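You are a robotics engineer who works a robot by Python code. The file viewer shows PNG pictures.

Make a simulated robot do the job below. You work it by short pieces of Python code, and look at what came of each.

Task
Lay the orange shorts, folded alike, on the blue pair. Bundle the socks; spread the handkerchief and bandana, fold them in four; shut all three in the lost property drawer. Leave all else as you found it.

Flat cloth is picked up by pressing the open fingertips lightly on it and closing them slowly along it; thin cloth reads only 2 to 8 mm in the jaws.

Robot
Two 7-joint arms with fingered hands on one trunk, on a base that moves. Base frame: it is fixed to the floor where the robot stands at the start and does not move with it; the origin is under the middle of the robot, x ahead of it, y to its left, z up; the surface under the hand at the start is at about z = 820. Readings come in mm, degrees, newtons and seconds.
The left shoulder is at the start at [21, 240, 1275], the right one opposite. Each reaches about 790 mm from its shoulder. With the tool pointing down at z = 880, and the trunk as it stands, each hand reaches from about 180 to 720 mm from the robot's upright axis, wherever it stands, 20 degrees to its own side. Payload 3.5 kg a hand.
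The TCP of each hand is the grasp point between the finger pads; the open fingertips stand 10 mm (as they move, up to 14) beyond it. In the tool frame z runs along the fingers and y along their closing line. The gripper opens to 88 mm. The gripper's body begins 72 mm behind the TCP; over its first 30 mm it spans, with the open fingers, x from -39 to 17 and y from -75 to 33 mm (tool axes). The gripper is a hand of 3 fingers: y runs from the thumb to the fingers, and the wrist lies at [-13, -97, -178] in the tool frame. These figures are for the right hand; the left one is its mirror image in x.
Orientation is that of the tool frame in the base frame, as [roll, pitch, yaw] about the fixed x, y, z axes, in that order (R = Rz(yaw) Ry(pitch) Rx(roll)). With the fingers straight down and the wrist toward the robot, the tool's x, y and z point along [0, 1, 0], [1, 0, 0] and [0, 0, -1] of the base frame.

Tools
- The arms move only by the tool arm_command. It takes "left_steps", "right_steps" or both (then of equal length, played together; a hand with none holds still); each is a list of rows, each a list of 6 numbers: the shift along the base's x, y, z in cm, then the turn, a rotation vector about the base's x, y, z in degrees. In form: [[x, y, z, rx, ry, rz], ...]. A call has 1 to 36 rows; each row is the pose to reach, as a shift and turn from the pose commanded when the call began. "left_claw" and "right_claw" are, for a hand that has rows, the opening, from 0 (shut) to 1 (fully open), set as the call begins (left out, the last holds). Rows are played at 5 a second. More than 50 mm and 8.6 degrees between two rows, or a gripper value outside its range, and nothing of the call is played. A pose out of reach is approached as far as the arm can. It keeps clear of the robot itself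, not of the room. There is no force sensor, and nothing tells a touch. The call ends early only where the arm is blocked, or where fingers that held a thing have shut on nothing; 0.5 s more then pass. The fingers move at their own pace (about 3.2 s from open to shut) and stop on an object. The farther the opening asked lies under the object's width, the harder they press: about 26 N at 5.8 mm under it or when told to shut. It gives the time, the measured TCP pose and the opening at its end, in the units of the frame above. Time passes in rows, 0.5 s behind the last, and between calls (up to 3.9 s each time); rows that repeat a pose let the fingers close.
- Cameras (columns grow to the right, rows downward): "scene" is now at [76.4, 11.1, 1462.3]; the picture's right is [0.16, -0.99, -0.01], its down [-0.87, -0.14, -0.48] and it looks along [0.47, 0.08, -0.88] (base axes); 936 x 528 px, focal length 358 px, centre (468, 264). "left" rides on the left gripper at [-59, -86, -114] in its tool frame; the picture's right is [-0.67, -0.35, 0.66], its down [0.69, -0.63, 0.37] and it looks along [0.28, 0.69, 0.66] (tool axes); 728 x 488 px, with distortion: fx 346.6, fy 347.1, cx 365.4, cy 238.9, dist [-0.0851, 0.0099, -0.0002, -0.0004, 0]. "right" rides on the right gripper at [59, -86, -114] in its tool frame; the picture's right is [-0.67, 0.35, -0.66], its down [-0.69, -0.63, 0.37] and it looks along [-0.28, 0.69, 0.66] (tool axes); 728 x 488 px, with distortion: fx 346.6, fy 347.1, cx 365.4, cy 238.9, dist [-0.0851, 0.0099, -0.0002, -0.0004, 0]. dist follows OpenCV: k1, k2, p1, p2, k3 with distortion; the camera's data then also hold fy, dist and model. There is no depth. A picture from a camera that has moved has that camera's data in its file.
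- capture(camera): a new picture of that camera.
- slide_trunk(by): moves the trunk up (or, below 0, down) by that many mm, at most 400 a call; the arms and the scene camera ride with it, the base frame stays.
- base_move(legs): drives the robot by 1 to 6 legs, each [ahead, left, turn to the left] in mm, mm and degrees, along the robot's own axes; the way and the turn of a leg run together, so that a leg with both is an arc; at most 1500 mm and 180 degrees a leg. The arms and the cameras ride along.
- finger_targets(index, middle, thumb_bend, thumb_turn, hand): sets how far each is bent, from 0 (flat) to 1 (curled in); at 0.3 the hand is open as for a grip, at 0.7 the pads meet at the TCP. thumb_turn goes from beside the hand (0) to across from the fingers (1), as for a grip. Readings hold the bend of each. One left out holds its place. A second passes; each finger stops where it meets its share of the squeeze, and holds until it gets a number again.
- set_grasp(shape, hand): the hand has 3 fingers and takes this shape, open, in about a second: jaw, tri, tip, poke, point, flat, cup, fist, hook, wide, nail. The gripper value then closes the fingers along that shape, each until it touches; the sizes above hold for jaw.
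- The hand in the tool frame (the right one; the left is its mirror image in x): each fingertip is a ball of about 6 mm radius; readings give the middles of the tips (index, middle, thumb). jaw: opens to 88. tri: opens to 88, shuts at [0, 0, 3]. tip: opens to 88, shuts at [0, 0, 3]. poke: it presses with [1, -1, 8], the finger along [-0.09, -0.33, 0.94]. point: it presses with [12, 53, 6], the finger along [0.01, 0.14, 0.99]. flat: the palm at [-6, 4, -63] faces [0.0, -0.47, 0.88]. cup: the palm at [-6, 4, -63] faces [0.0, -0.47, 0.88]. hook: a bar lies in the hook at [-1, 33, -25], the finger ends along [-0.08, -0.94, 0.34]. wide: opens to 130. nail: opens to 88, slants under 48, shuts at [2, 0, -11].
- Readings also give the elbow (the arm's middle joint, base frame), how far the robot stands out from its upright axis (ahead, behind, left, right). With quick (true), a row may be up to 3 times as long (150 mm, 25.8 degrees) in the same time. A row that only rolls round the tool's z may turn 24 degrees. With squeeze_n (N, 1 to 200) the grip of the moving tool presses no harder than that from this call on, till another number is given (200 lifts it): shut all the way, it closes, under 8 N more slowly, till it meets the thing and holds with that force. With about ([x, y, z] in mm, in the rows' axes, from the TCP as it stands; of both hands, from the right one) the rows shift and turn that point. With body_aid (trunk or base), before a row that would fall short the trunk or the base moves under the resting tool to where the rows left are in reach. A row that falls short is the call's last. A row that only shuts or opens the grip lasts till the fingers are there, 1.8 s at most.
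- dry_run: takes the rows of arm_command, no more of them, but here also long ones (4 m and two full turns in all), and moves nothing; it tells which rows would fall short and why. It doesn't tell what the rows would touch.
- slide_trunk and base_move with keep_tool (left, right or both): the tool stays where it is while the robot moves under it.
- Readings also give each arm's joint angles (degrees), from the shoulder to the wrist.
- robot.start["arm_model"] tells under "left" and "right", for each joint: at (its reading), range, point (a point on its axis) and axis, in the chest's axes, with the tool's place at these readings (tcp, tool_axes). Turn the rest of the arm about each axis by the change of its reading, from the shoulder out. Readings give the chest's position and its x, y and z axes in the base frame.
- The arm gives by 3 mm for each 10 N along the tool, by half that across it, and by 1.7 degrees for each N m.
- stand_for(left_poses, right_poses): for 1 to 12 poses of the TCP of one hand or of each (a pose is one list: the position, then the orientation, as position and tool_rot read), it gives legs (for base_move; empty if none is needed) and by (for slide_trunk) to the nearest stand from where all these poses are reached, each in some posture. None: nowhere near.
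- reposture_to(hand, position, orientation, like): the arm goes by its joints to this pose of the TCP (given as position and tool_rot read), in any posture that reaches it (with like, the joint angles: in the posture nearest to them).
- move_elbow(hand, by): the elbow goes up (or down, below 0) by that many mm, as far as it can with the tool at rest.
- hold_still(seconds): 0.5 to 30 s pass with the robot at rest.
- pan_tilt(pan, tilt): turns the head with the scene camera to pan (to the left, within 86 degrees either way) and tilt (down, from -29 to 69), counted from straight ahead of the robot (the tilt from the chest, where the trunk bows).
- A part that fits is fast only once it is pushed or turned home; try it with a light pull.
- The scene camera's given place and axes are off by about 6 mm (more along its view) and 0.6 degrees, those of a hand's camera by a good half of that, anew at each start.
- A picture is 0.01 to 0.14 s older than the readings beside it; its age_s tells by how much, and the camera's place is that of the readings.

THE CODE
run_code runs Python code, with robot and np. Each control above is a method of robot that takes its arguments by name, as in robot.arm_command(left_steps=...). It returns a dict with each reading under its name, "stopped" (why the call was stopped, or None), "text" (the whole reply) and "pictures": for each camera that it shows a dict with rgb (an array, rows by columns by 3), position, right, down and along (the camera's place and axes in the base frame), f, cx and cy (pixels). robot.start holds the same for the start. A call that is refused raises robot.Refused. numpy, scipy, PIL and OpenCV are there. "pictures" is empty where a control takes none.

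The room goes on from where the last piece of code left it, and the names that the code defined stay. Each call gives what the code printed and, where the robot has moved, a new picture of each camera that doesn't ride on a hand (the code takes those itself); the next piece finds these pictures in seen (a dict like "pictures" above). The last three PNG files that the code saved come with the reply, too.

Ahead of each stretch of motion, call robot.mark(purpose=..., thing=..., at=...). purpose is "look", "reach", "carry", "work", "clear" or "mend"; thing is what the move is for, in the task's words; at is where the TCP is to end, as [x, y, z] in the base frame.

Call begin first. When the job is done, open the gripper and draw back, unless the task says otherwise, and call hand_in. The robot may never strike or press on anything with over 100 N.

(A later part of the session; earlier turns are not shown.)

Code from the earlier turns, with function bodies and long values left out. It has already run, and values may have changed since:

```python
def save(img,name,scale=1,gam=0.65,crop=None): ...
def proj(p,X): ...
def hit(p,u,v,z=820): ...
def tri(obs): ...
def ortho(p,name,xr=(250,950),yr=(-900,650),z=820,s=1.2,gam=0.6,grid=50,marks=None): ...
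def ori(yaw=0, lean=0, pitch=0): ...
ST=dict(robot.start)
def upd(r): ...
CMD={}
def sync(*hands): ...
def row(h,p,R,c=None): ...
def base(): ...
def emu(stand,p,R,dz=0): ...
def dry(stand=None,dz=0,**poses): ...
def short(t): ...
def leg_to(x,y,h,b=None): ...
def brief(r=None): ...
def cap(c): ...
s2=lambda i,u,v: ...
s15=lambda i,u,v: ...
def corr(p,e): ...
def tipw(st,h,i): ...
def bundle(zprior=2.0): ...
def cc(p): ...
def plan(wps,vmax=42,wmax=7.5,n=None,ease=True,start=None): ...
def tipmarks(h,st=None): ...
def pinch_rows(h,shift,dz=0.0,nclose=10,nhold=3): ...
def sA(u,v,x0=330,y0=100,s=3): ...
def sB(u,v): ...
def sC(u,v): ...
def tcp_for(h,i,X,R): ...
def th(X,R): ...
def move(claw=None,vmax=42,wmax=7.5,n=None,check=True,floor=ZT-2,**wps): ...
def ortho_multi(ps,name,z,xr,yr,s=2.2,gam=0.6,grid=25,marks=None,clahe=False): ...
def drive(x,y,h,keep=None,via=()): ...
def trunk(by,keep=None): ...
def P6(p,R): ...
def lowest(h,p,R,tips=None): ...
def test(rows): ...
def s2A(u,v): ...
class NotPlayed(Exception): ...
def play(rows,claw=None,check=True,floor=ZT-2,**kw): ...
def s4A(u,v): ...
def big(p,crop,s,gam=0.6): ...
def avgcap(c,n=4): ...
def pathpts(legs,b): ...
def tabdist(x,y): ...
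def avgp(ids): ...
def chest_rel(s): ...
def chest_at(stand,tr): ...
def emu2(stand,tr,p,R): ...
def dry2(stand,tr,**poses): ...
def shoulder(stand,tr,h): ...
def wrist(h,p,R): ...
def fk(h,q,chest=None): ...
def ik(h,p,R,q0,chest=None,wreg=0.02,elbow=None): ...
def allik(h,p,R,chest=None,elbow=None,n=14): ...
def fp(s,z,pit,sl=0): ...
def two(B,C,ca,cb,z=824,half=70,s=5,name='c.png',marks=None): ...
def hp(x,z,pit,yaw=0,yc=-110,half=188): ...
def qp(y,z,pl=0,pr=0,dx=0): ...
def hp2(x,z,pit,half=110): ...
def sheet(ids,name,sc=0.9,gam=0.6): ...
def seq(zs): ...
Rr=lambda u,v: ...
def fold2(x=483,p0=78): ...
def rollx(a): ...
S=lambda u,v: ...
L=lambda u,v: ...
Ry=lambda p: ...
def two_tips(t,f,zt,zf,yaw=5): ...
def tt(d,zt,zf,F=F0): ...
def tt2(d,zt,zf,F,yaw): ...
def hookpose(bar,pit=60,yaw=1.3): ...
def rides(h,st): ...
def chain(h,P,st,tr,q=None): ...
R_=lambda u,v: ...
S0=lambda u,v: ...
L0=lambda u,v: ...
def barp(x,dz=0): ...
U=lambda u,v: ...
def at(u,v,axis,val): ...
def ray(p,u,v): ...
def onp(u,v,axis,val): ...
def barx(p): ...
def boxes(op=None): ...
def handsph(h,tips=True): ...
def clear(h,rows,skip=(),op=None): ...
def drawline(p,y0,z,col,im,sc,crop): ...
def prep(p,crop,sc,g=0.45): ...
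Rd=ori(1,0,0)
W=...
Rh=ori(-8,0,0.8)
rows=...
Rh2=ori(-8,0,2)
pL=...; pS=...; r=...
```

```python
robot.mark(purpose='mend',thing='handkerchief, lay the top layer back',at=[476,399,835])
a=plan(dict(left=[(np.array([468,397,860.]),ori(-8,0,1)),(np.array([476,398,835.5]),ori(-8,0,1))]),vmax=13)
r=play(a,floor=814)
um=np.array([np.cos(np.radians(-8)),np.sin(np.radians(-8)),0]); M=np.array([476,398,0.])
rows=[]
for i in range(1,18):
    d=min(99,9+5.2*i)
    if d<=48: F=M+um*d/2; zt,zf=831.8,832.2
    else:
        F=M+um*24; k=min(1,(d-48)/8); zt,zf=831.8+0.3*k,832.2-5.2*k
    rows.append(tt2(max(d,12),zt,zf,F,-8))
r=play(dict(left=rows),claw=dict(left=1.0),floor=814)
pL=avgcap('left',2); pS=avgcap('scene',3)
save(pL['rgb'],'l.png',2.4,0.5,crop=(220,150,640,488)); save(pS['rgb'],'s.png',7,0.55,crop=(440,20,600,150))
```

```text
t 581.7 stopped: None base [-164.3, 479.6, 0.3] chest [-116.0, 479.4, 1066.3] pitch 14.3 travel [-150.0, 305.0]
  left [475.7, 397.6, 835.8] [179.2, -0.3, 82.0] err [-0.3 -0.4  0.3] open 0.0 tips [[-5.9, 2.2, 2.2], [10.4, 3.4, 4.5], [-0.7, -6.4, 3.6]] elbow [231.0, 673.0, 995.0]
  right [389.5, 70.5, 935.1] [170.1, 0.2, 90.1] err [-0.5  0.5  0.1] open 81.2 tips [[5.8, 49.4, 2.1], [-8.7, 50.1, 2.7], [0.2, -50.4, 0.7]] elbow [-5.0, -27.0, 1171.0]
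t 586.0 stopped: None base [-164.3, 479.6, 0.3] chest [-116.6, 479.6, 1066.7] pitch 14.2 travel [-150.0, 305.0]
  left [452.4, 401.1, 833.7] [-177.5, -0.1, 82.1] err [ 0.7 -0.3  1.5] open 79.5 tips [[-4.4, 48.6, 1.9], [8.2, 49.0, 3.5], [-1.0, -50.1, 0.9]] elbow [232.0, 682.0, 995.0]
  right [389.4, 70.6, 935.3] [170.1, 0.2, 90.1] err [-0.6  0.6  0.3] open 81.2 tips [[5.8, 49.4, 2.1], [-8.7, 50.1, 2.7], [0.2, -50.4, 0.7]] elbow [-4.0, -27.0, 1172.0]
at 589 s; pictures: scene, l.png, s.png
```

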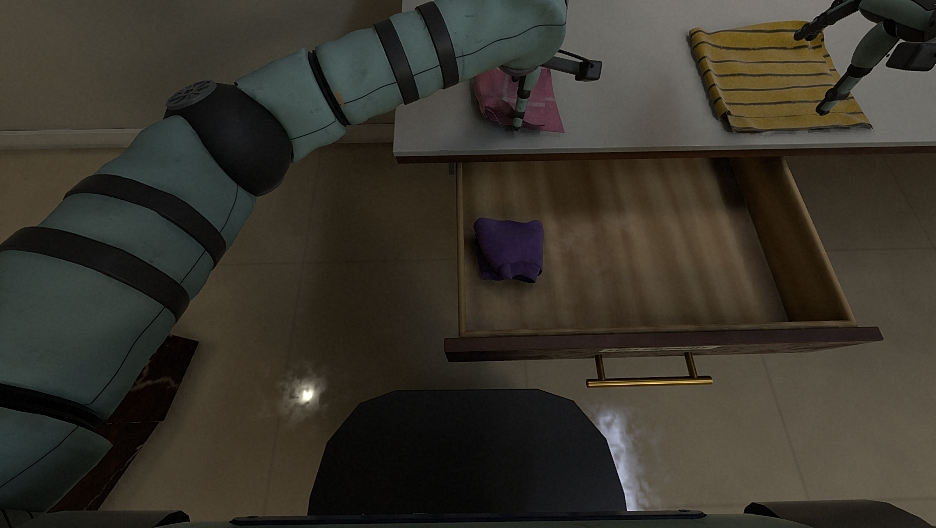

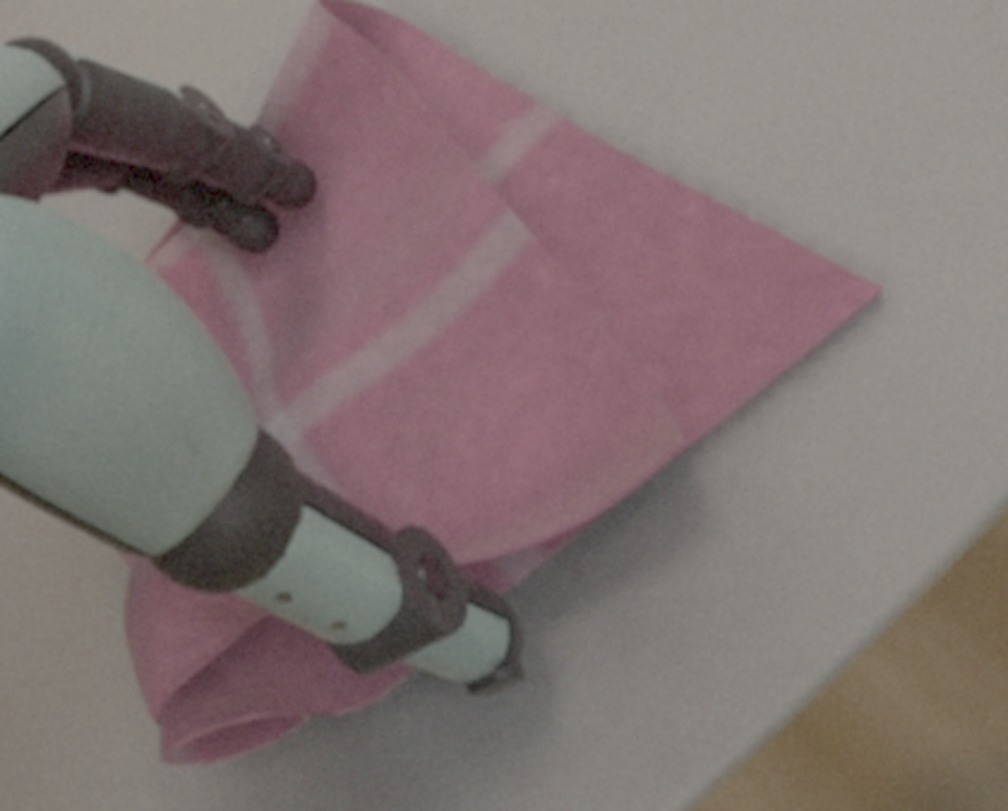

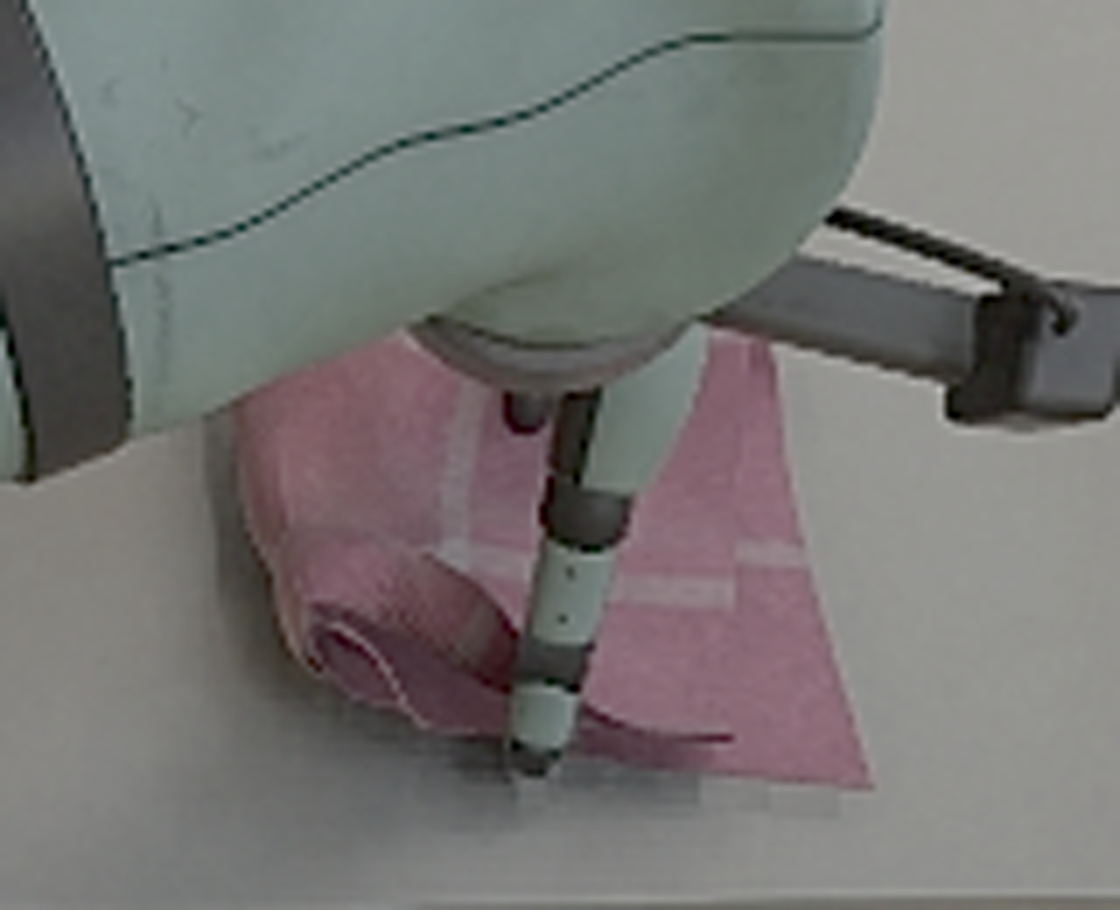

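```python
robot.mark(purpose='reach',thing='handkerchief, folded edge',at=[520,420,831])
p_,R_=CMD['left']
W=[(p_+[-4,0,18],R_),(p_+[2,2,48],ori(-7,0,-1)),(np.array([505,420,888.]),ori(-6,0,0))]
rows=plan(dict(left=W),vmax=16)
r=play(dict(left=rows['left'][:3]),floor=814)
r=play(dict(left=rows['left'][3:]),claw=dict(left=0.55),floor=814)
pL=avgcap('left',3); pS=avgcap('scene',3)
save(pL['rgb'],'l.png',3,0.5,crop=(220,150,640,488))
ortho_multi([pS,pL],'o.png',830,(370,580),(320,520),s=3.6,gam=0.55)
```

```text
t 591.4 stopped: None base [-164.3, 479.6, 0.3] chest [-116.3, 479.4, 1066.6] pitch 14.2 travel [-150.0, 305.0]
  left [448.5, 401.9, 863.0] [-177.7, -0.2, 82.0] err [-0.2  0.1  0. ] open 79.8 tips [[-4.4, 48.6, 1.9], [9.4, 49.8, 2.4], [-1.0, -50.1, 0.9]] elbow [235.0, 685.0, 1007.0]
  right [389.5, 70.4, 935.1] [170.1, 0.2, 90.1] err [-0.5  0.4  0.1] open 81.2 tips [[5.8, 49.4, 2.1], [-8.7, 50.1, 2.7], [0.2, -50.4, 0.7]] elbow [-4.0, -27.0, 1171.0]
t 593.9 stopped: None base [-164.3, 479.6, 0.3] chest [-116.2, 479.5, 1066.7] pitch 14.3 travel [-150.0, 305.0]
  left [505.1, 419.9, 887.7] [-179.8, -0.2, 83.8] err [ 0.1 -0.1 -0.3] open 47.6 tips [[-5.0, 29.7, 3.3], [8.8, 30.3, 2.9], [0.5, -31.1, 2.1]] elbow [238.0, 673.0, 1029.0]
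  right [389.5, 70.5, 935.2] [170.1, 0.2, 90.1] err [-0.5  0.5  0.2] open 81.2 tips [[5.8, 49.4, 2.1], [-8.7, 50.1, 2.7], [0.2, -50.4, 0.7]] elbow [-5.0, -27.1, 1171.0]
at 598 s; pictures: scene, l.png, o.png
```

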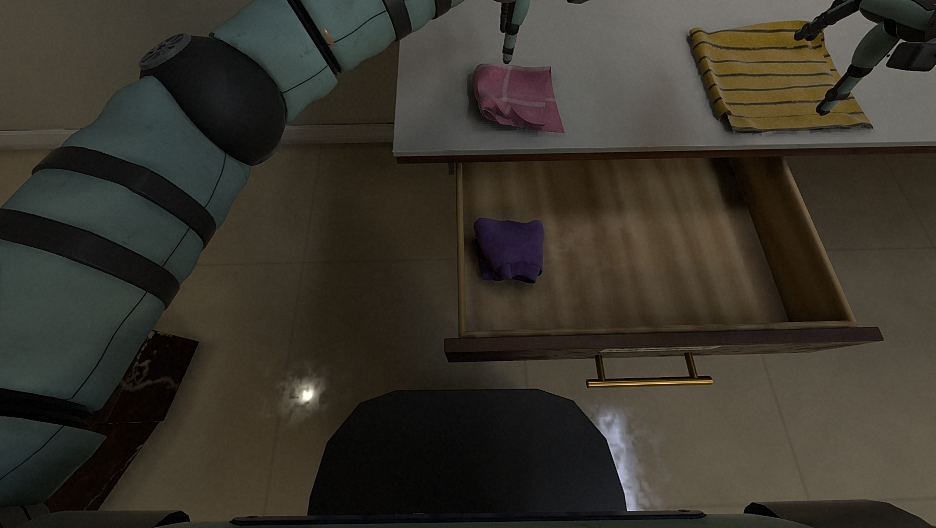

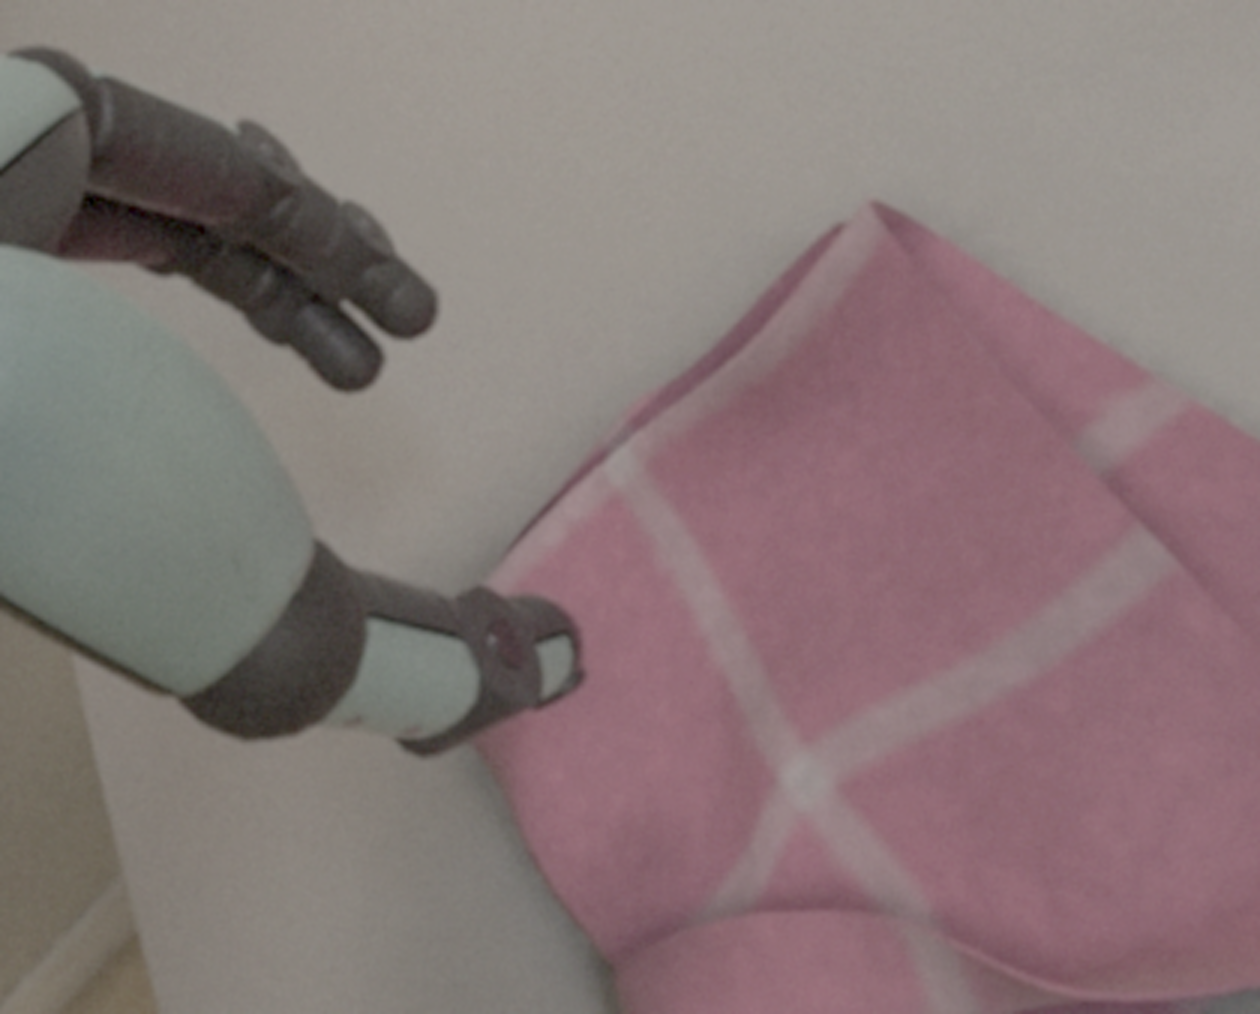

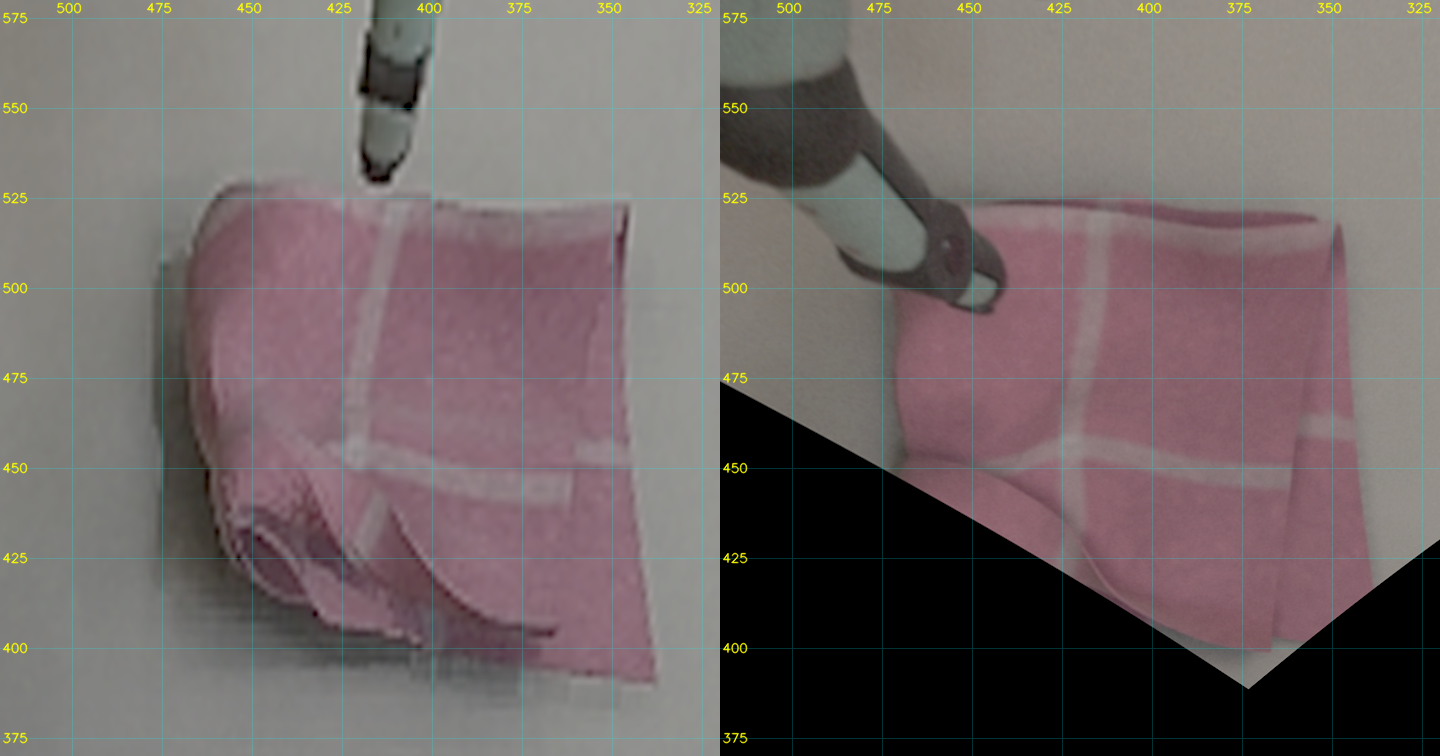

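```python
for pe in (-20,-30):
    W=[(np.array([490,412,900.]),ori(-2,0,-8)),(np.array([440,380,945.]),ori(-2,0,-12)),(np.array([300,310,930.]),ori(-2,0,-12)),(np.array([195,297,830.]),ori(-2,0,pe*0.8)),(np.array([195,297,785.]),ori(-2,0,pe)),(np.array([268,297,710.]),ori(-2,0,pe))]
    rows=plan(dict(left=W),vmax=40); print(pe,clear('left',rows['left']),dry(**rows)); chain('left',W[-3:],base(),-200)
Rp=ori(-2,0,0)
rows=[(np.array(p,float),Rp) for p in [(508,418,876),(511,416,860),(512,415,846),(512,415,837),(512,415,832),(512,415,830.2)]]
r=play(dict(left=rows),claw=dict(left=0.43),floor=814)
pL=avgcap('left',2); save(pL['rgb'],'l0.png',2.4,0.5,crop=(220,150,640,488))
```

```text
-20 {'floor': (-1, 17, 10), 'top': (39, 17, 6)} every row is in reach
    [195. 297. 830.] [ 107.    2.  -81.   90.  103. -108.  144.] 0.0 elbow [ 219.  588. 1066.] wrist [ 151.  312. 1028.]
    [195. 297. 785.] [ 101.    1.  -83.   86.   99. -104.  139.] 0.0 elbow [ 216.  590. 1030.] wrist [165. 311. 985.]
    [268. 297. 710.] [ 93.  -3. -86.  65.  87. -90. 117.] 0.0 elbow [202. 586. 984.] wrist [238. 311. 910.]
-30 {'floor': (-6, 17, 10), 'top': (26, 17, 6)} every row is in reach
    [195. 297. 830.] [ 105.    3.  -78.   86.  108. -107.  137.] 0.0 elbow [ 221.  593. 1058.] wrist [ 179.  311. 1032.]
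    [195. 297. 785.] [  98.    1.  -79.   80.  106. -103.  130.] 0.0 elbow [ 216.  595. 1020.] wrist [200. 310. 988.]
    [268. 297. 710.] [ 91.  -5. -81.  55.  96. -91. 106.] 0.0 elbow [196. 578. 978.] wrist [273. 310. 913.]
t 602.8 stopped: None base [-164.3, 479.6, 0.3] chest [-116.6, 479.6, 1066.7] pitch 14.2 travel [-150.0, 305.0]
  left [512.0, 414.6, 831.4] [-179.7, -0.3, 87.8] err [ 0.  -0.4  1.2] open 36.5 tips [[-4.3, 23.8, 4.3], [8.6, 24.8, 3.8], [0.1, -25.5, 1.5]] elbow [230.0, 653.0, 1006.0]
  right [389.3, 70.6, 935.3] [170.1, 0.2, 90.1] err [-0.7  0.6  0.3] open 81.2 tips [[5.8, 49.4, 2.1], [-8.7, 50.1, 2.7], [0.2, -50.4, 0.7]] elbow [-4.0, -27.0, 1172.0]
at 604 s; pictures: scene, l0.png
```

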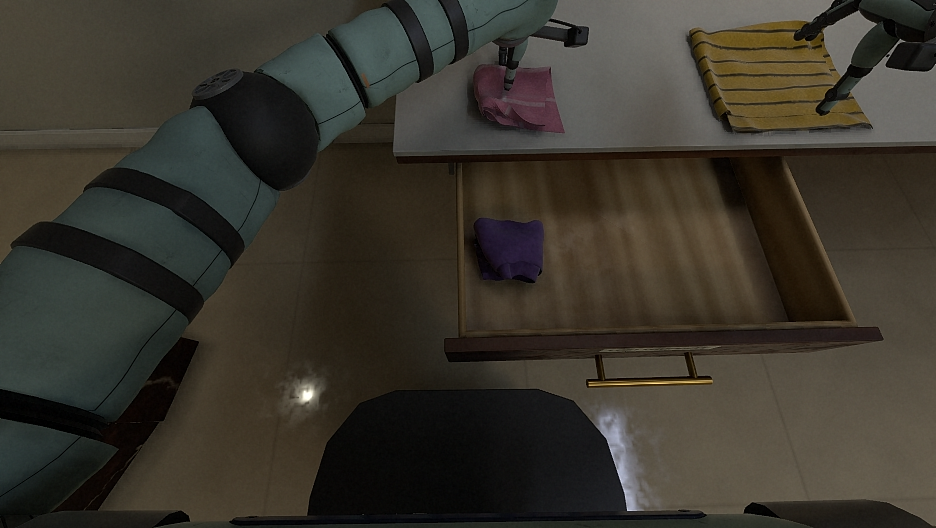

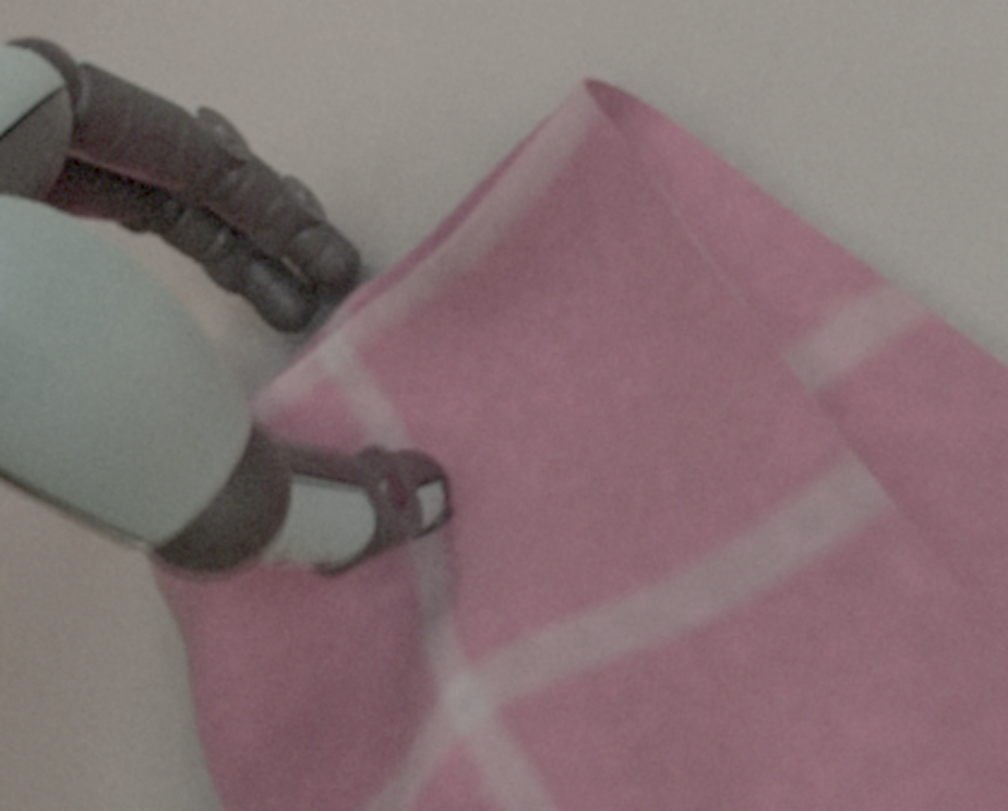

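```python
Rp2=ori(-2,0,1.6)
rows=[(np.array([512-18*min(1,(i+1)/7),415,830.2]),Rp2) for i in range(10)]
r=play(dict(left=rows),claw=dict(left=0),floor=814)
pL=avgcap('left',2); save(pL['rgb'],'l0.png',2.4,0.5,crop=(220,150,640,488))
if ST['left_fingertips'][2][1]<-3:
    robot.mark(purpose='carry',thing='handkerchief into the lost property drawer',at=[268,297,712])
    r=move(left=[(np.array([488,415,855.]),ori(-2,0,-4)),(np.array([465,412,900.]),ori(-2,0,-14)),(np.array([440,405,945.]),ori(-2,0,-20))],vmax=18,floor=814)
    pL=avgcap('left',2); pS=avgcap('scene',3)
    save(pL['rgb'],'l.png',1.6,0.5); save(pS['rgb'],'s.png',7,0.55,crop=(440,0,600,150))
```

```text
t 608.8 stopped: None base [-164.3, 479.6, 0.3] chest [-116.7, 479.4, 1066.2] pitch 14.3 travel [-150.0, 305.0]
  left [493.8, 414.2, 832.8] [178.3, 0.1, 88.3] err [-0.2 -0.8  2.6] open 0.0 tips [[-5.2, 2.4, 4.1], [9.6, 3.7, 3.7], [1.4, -8.7, 3.1]] elbow [232.0, 673.0, 1000.0]
  right [389.1, 70.6, 935.7] [170.1, 0.2, 90.1] err [-0.9  0.6  0.7] open 81.2 tips [[5.8, 49.4, 2.1], [-8.7, 50.1, 2.7], [0.2, -50.4, 0.7]] elbow [-4.0, -27.0, 1171.0]
t 612.8 stopped: None base [-164.3, 479.6, 0.3] chest [-115.9, 479.2, 1066.1] pitch 14.3 travel [-150.0, 305.0]
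  left [439.9, 404.6, 945.5] [-160.1, -0.4, 88.0] err [-0.1 -0.4  0.5] open 0.0 tips [[-5.2, 1.9, 2.2], [8.7, 2.9, 4.5], [1.4, -8.7, 3.1]] elbow [234.0, 637.0, 1072.0]
  right [389.4, 70.6, 935.6] [170.1, 0.2, 90.1] err [-0.6  0.6  0.6] open 81.2 tips [[5.8, 49.4, 2.1], [-8.7, 50.1, 2.7], [0.2, -50.4, 0.7]] elbow [-5.0, -27.0, 1171.0]
at 616 s; pictures: scene, l0.png, l.png, s.png
```

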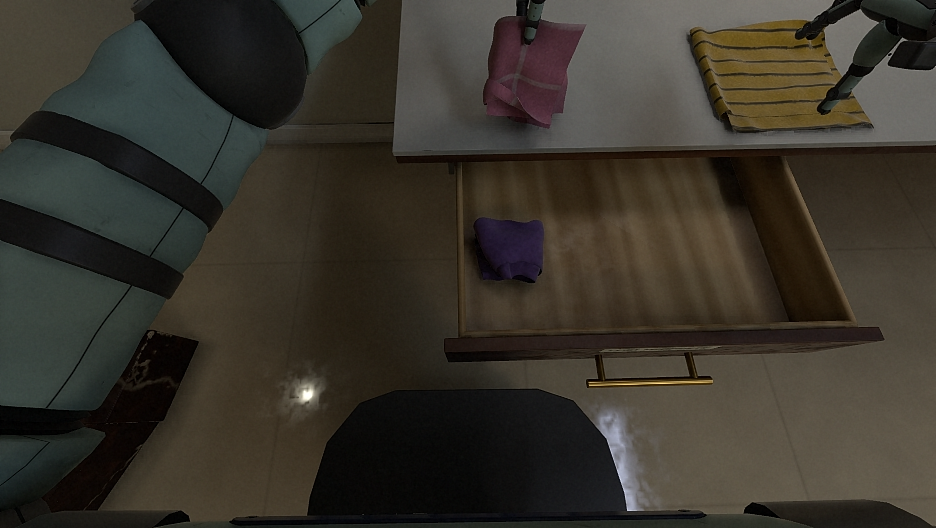

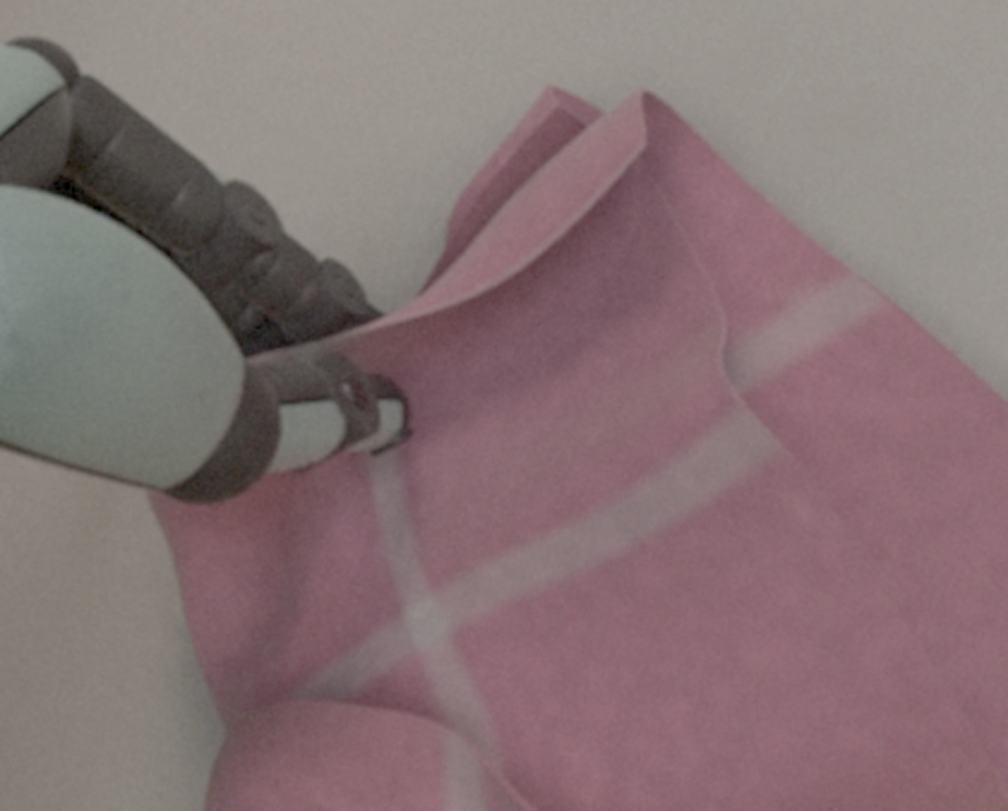

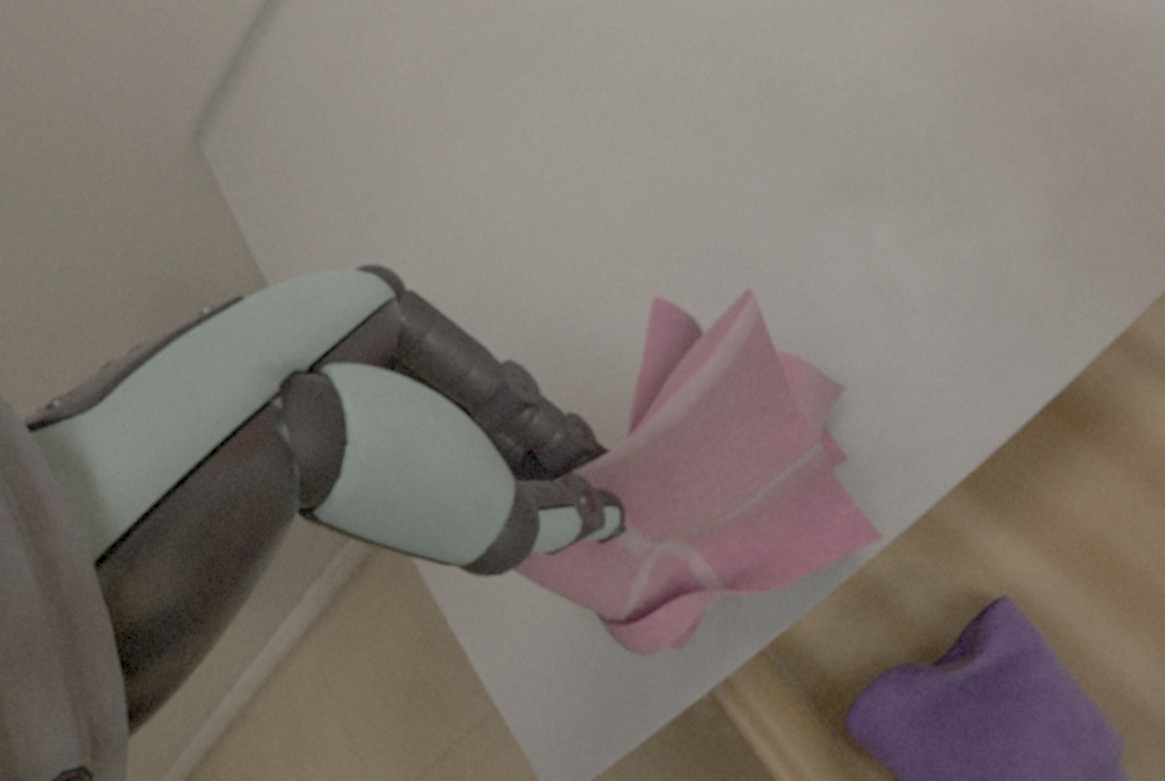

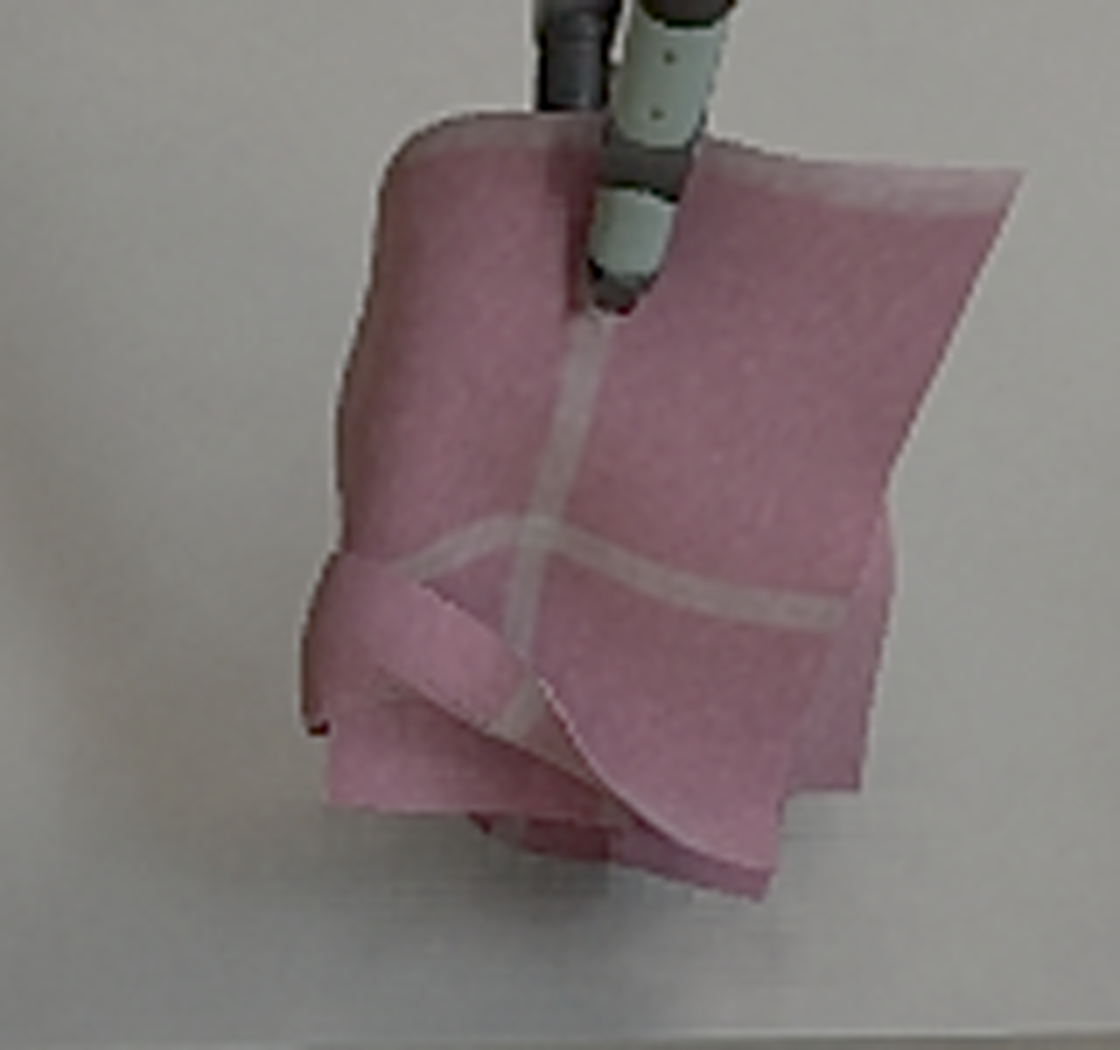

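```python
S=lambda u,v:(cc(pS),440+u/7-0.43,v/7-0.43); L=lambda u,v:(cc(pL),u/1.6-0.19,v/1.6-0.19)
for nm,o in dict(A=[L(845,388),S(860,790)],B=[L(880,538),S(772,868)],C=[L(845,462),S(765,897)],crR=[L(750,290),S(1024,170)],q=[L(655,545),S(532,530)],qR=[L(820,443),S(848,615)],D=[L(680,648),S(330,803)]).items():
    X,res=tri(o); print(nm,np.round(X),np.round(np.abs(res).max(),1))
save(pL['rgb'],'l.png',4.5,0.5,crop=(300,160,580,430))
pR=avgcap('right',2); save(pR['rgb'],'r.png',1.5,0.5)
```

```text
A [429. 336. 828.] 1.0
B [379. 366. 859.] 0.7
C [407. 358. 821.] 1.9
crR [443. 338. 951.] 2.7
q [422. 416. 899.] 3.7
qR [413. 355. 887.] 2.3
D [392. 451. 862.] 0.8
at 619 s; pictures: l.png, r.png
```

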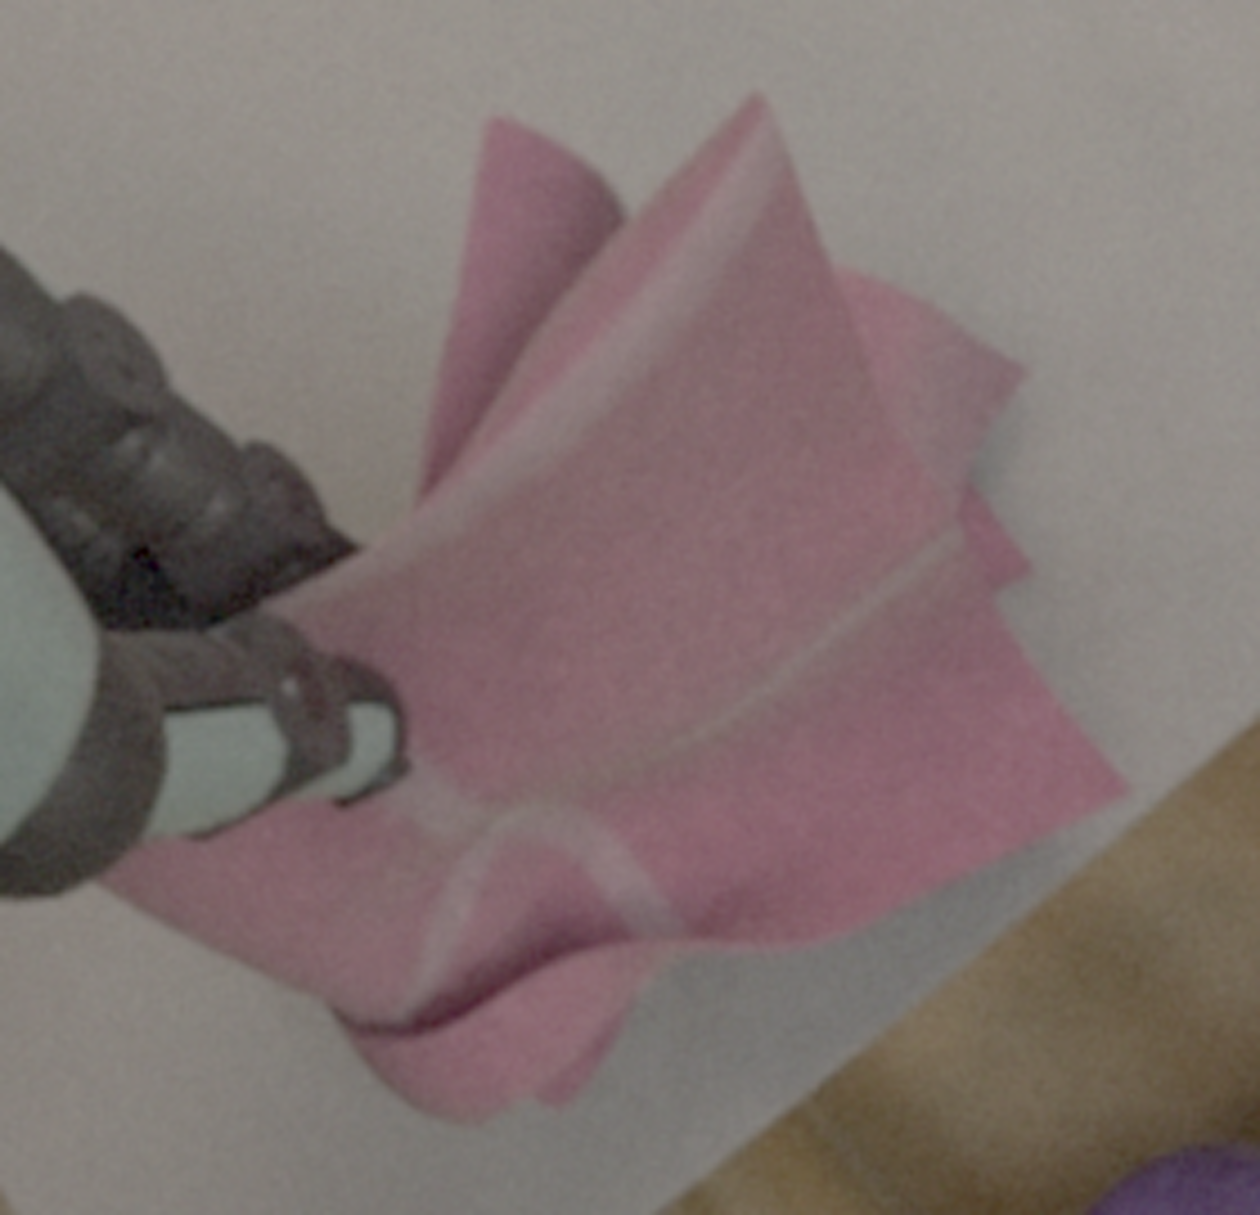

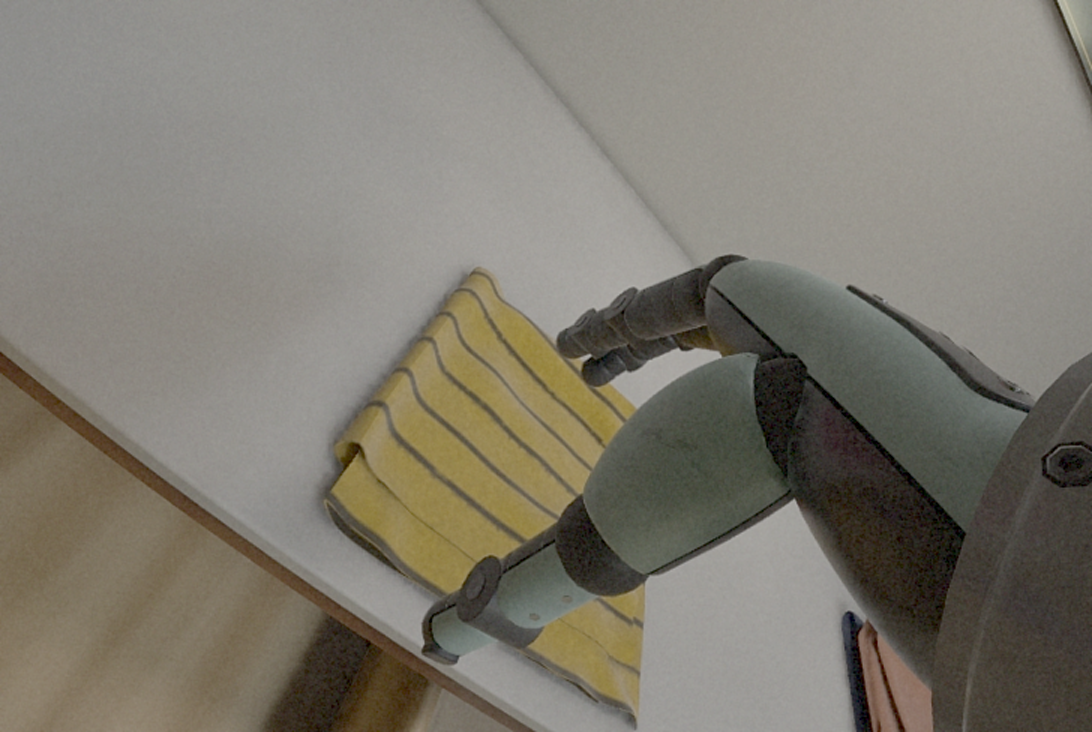

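```python
for z in (950,935,920,905,890,875):
    X=hit(cc(pL),300+495/4.5-0.39,160+120/4.5-0.39,z); Y=hit(cc(pL),300+420/4.5-0.39,160+500/4.5-0.39,z)
    print(z,np.round(X),'to A',round(np.linalg.norm(X-[429,336,828])),'to C',round(np.linalg.norm(X-[407,358,821])),'to pinch',round(np.linalg.norm(X-[440,405,945])),'to centre corner',round(np.linalg.norm(X-[447,450,955])),'scene px',np.round((proj(cc(pS),X)-[440,0])*7),np.round(Y))
```

```text
950 [460. 356. 950.] to A 128 to C 140 to pinch 53 to centre corner 95 scene px [896. 100.] [440. 384. 950.]
935 [468. 357. 935.] to A 116 to C 129 to pinch 56 to centre corner 97 scene px [861. 157.] [445. 389. 935.]
920 [476. 359. 920.] to A 106 to C 120 to pinch 64 to centre corner 102 scene px [829. 210.] [450. 394. 920.]
905 [483. 360. 905.] to A 97 to C 114 to pinch 74 to centre corner 109 scene px [799. 260.] [456. 398. 905.]
890 [491. 361. 890.] to A 91 to C 109 to pinch 87 to centre corner 118 scene px [772. 306.] [461. 403. 890.]
875 [499. 363. 875.] to A 88 to C 107 to pinch 101 to centre corner 129 scene px [746. 348.] [466. 408. 875.]
at 619 s; pictures: none, as the robot has not moved
```

```python
robot.mark(purpose='mend',thing='handkerchief, set down to grip all layers',at=[500,415,834])
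r=move(left=[(np.array([468,412,900.]),ori(-2,0,-16)),(np.array([493,416,860.]),ori(-2,0,-10)),(np.array([506,418,835.]),ori(-2,0,-3))],vmax=17,floor=814)
T=np.array([499.5,418,0.]); u2=np.array([np.cos(np.radians(-2)),np.sin(np.radians(-2)),0])
rows=[]
for i in range(1,10):
    d=max(13,min(58,9+5.6*i)); rows.append(two_tips(T,T+d*u2,831.5-min(i,3)*0.9,831.0-min(i,3)*0.2,yaw=-2))
r=play(dict(left=rows),claw=dict(left=0.55),floor=814)
pL=avgcap('left',2); pS=avgcap('scene',3)
save(pL['rgb'],'l.png',2.4,0.5,crop=(220,150,640,488))
ortho_multi([pS,pL],'o.png',830,(370,580),(320,520),s=3.6,gam=0.55,marks=tipmarks('left'))
```

```text
t 621.7 stopped: None base [-164.3, 479.6, 0.3] chest [-116.1, 479.4, 1066.1] pitch 14.3 travel [-150.0, 305.0]
  left [506.4, 417.6, 834.9] [-176.9, -0.3, 87.9] err [ 0.4 -0.4 -0.1] open 0.0 tips [[-5.2, 1.9, 2.2], [8.7, 2.9, 4.5], [1.4, -8.7, 3.1]] elbow [231.0, 654.0, 1009.0]
  right [389.3, 70.5, 935.6] [170.1, 0.2, 90.1] err [-0.7  0.5  0.6] open 81.2 tips [[5.8, 49.4, 2.1], [-8.7, 50.1, 2.7], [0.2, -50.4, 0.7]] elbow [-5.0, -27.0, 1171.0]
t 624.5 stopped: None base [-164.3, 479.6, 0.3] chest [-117.0, 479.4, 1067.4] pitch 14.2 travel [-150.0, 305.0]
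  left [527.5, 416.6, 833.0] [178.1, -0.3, 88.0] err [-0.9 -0.4  0.7] open 48.2 tips [[-4.8, 30.8, 3.0], [8.4, 30.2, 2.9], [-0.4, -31.2, 1.1]] elbow [230.0, 648.0, 1013.0]
  right [389.1, 70.7, 935.7] [170.1, 0.2, 90.1] err [-0.9  0.7  0.7] open 81.2 tips [[5.8, 49.4, 2.1], [-8.7, 50.1, 2.7], [0.2, -50.4, 0.7]] elbow [-4.0, -27.0, 1172.0]
at 628 s; pictures: scene, l.png, o.png
```

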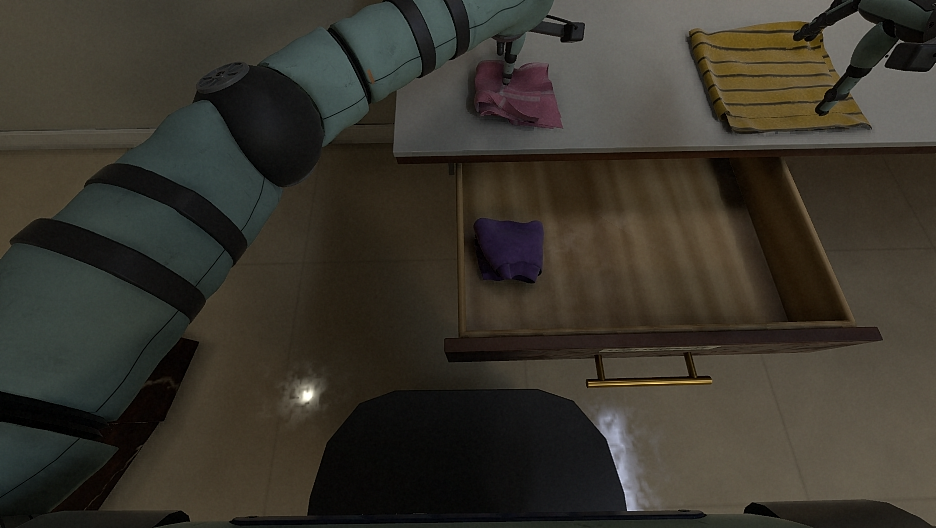

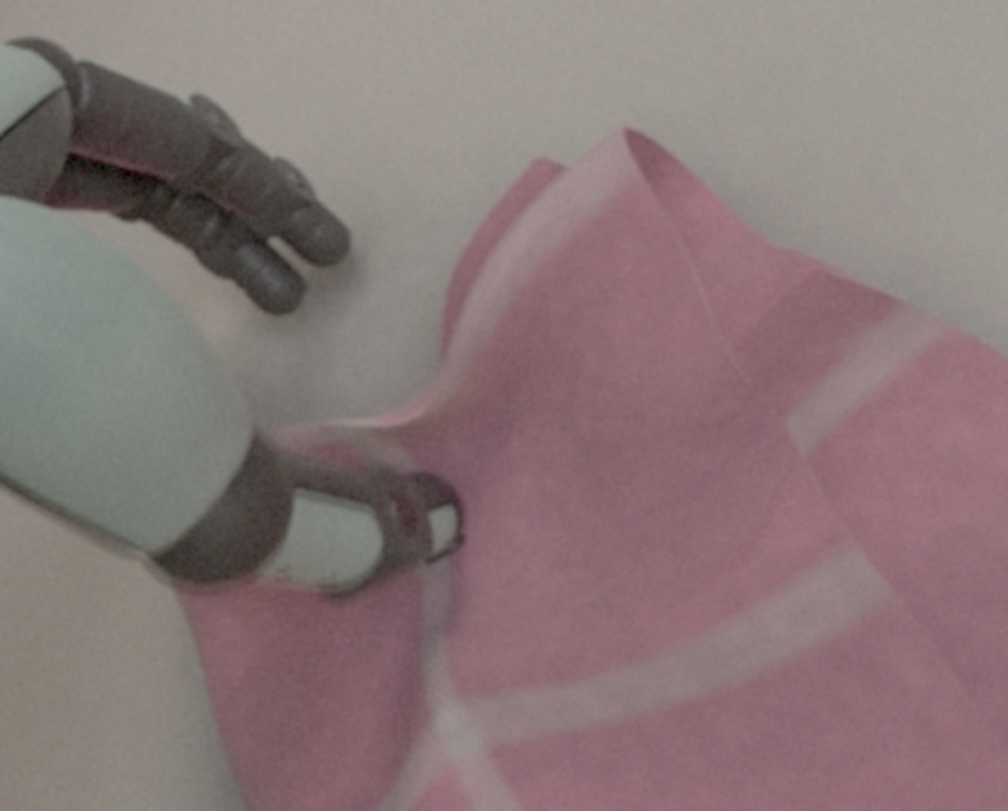

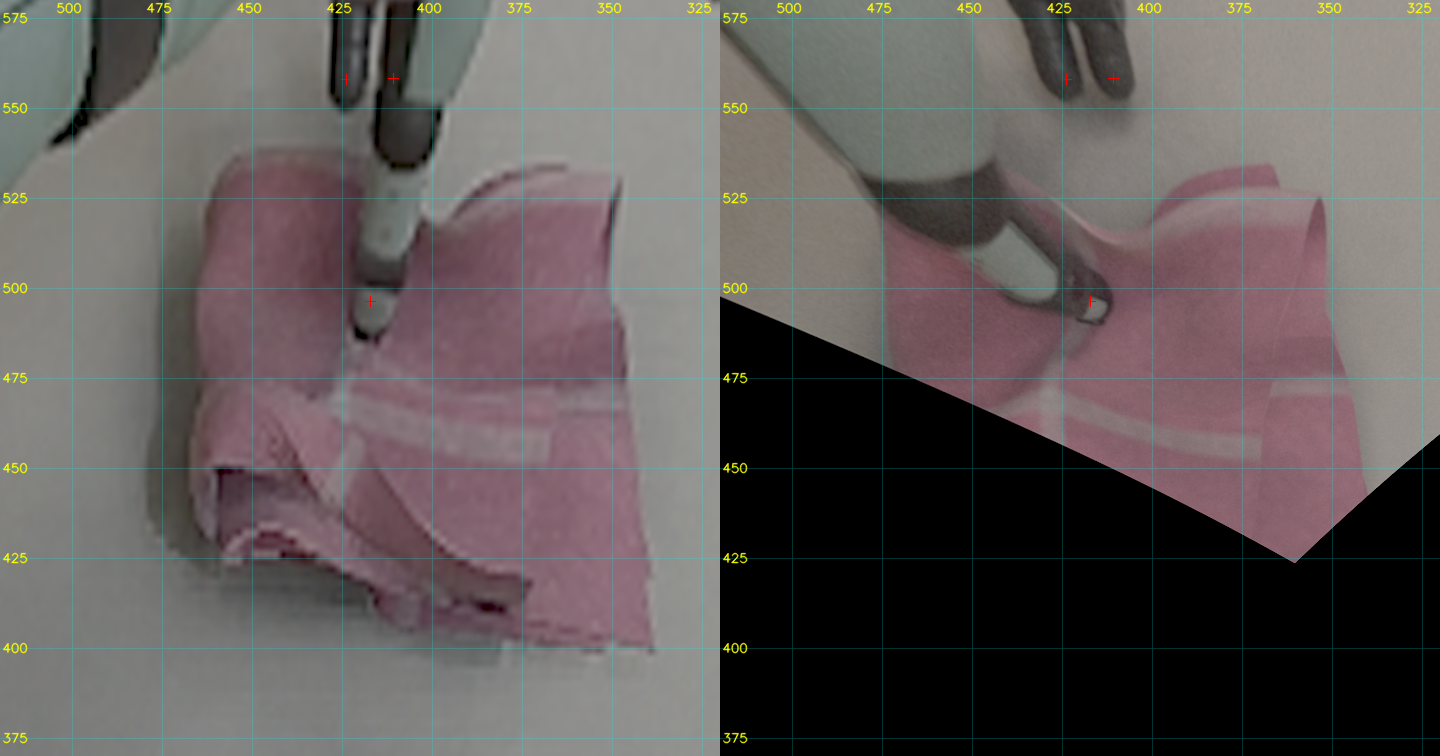

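```python
robot.mark(purpose='reach',thing='handkerchief, closed corner',at=[514,443,831])
Rc=ori(16,0,1.6); pc=np.array([514,443,830.0])
p_,R_=CMD['left']
W=[(p_+[-3,2,18],ori(0,0,1)),(pc+[3,-8,32],ori(10,0,1)),(pc+[0,0,22],Rc)]
rows=plan(dict(left=W),vmax=16,wmax=6)['left']+[(pc+[0,0,d],Rc) for d in (12,4,0)]
r=play(dict(left=rows),claw=dict(left=0.62),floor=814)
pL=avgcap('left',2); pS=avgcap('scene',3)
save(pL['rgb'],'l.png',2.4,0.5,crop=(220,150,640,488))
ortho_multi([pS,pL],'o.png',830,(370,580),(320,520),s=3.6,gam=0.55,marks=tipmarks('left'))
```

```text
t 630.9 stopped: None base [-164.3, 479.6, 0.3] chest [-117.4, 479.5, 1067.5] pitch 14.1 travel [-150.0, 305.0]
  left [513.3, 442.4, 832.4] [178.3, 0.0, 106.1] err [-0.7 -0.6  2.4] open 54.3 tips [[-5.5, 33.0, 3.3], [9.3, 32.9, 2.7], [-0.2, -32.5, 2.9]] elbow [229.0, 652.0, 1005.0]
  right [388.7, 70.8, 936.1] [170.0, 0.2, 90.1] err [-1.3  0.8  1.1] open 81.2 tips [[5.8, 49.4, 2.1], [-8.7, 50.1, 2.7], [0.2, -50.4, 0.7]] elbow [-4.0, -27.0, 1173.0]
at 634 s; pictures: scene, l.png, o.png
```

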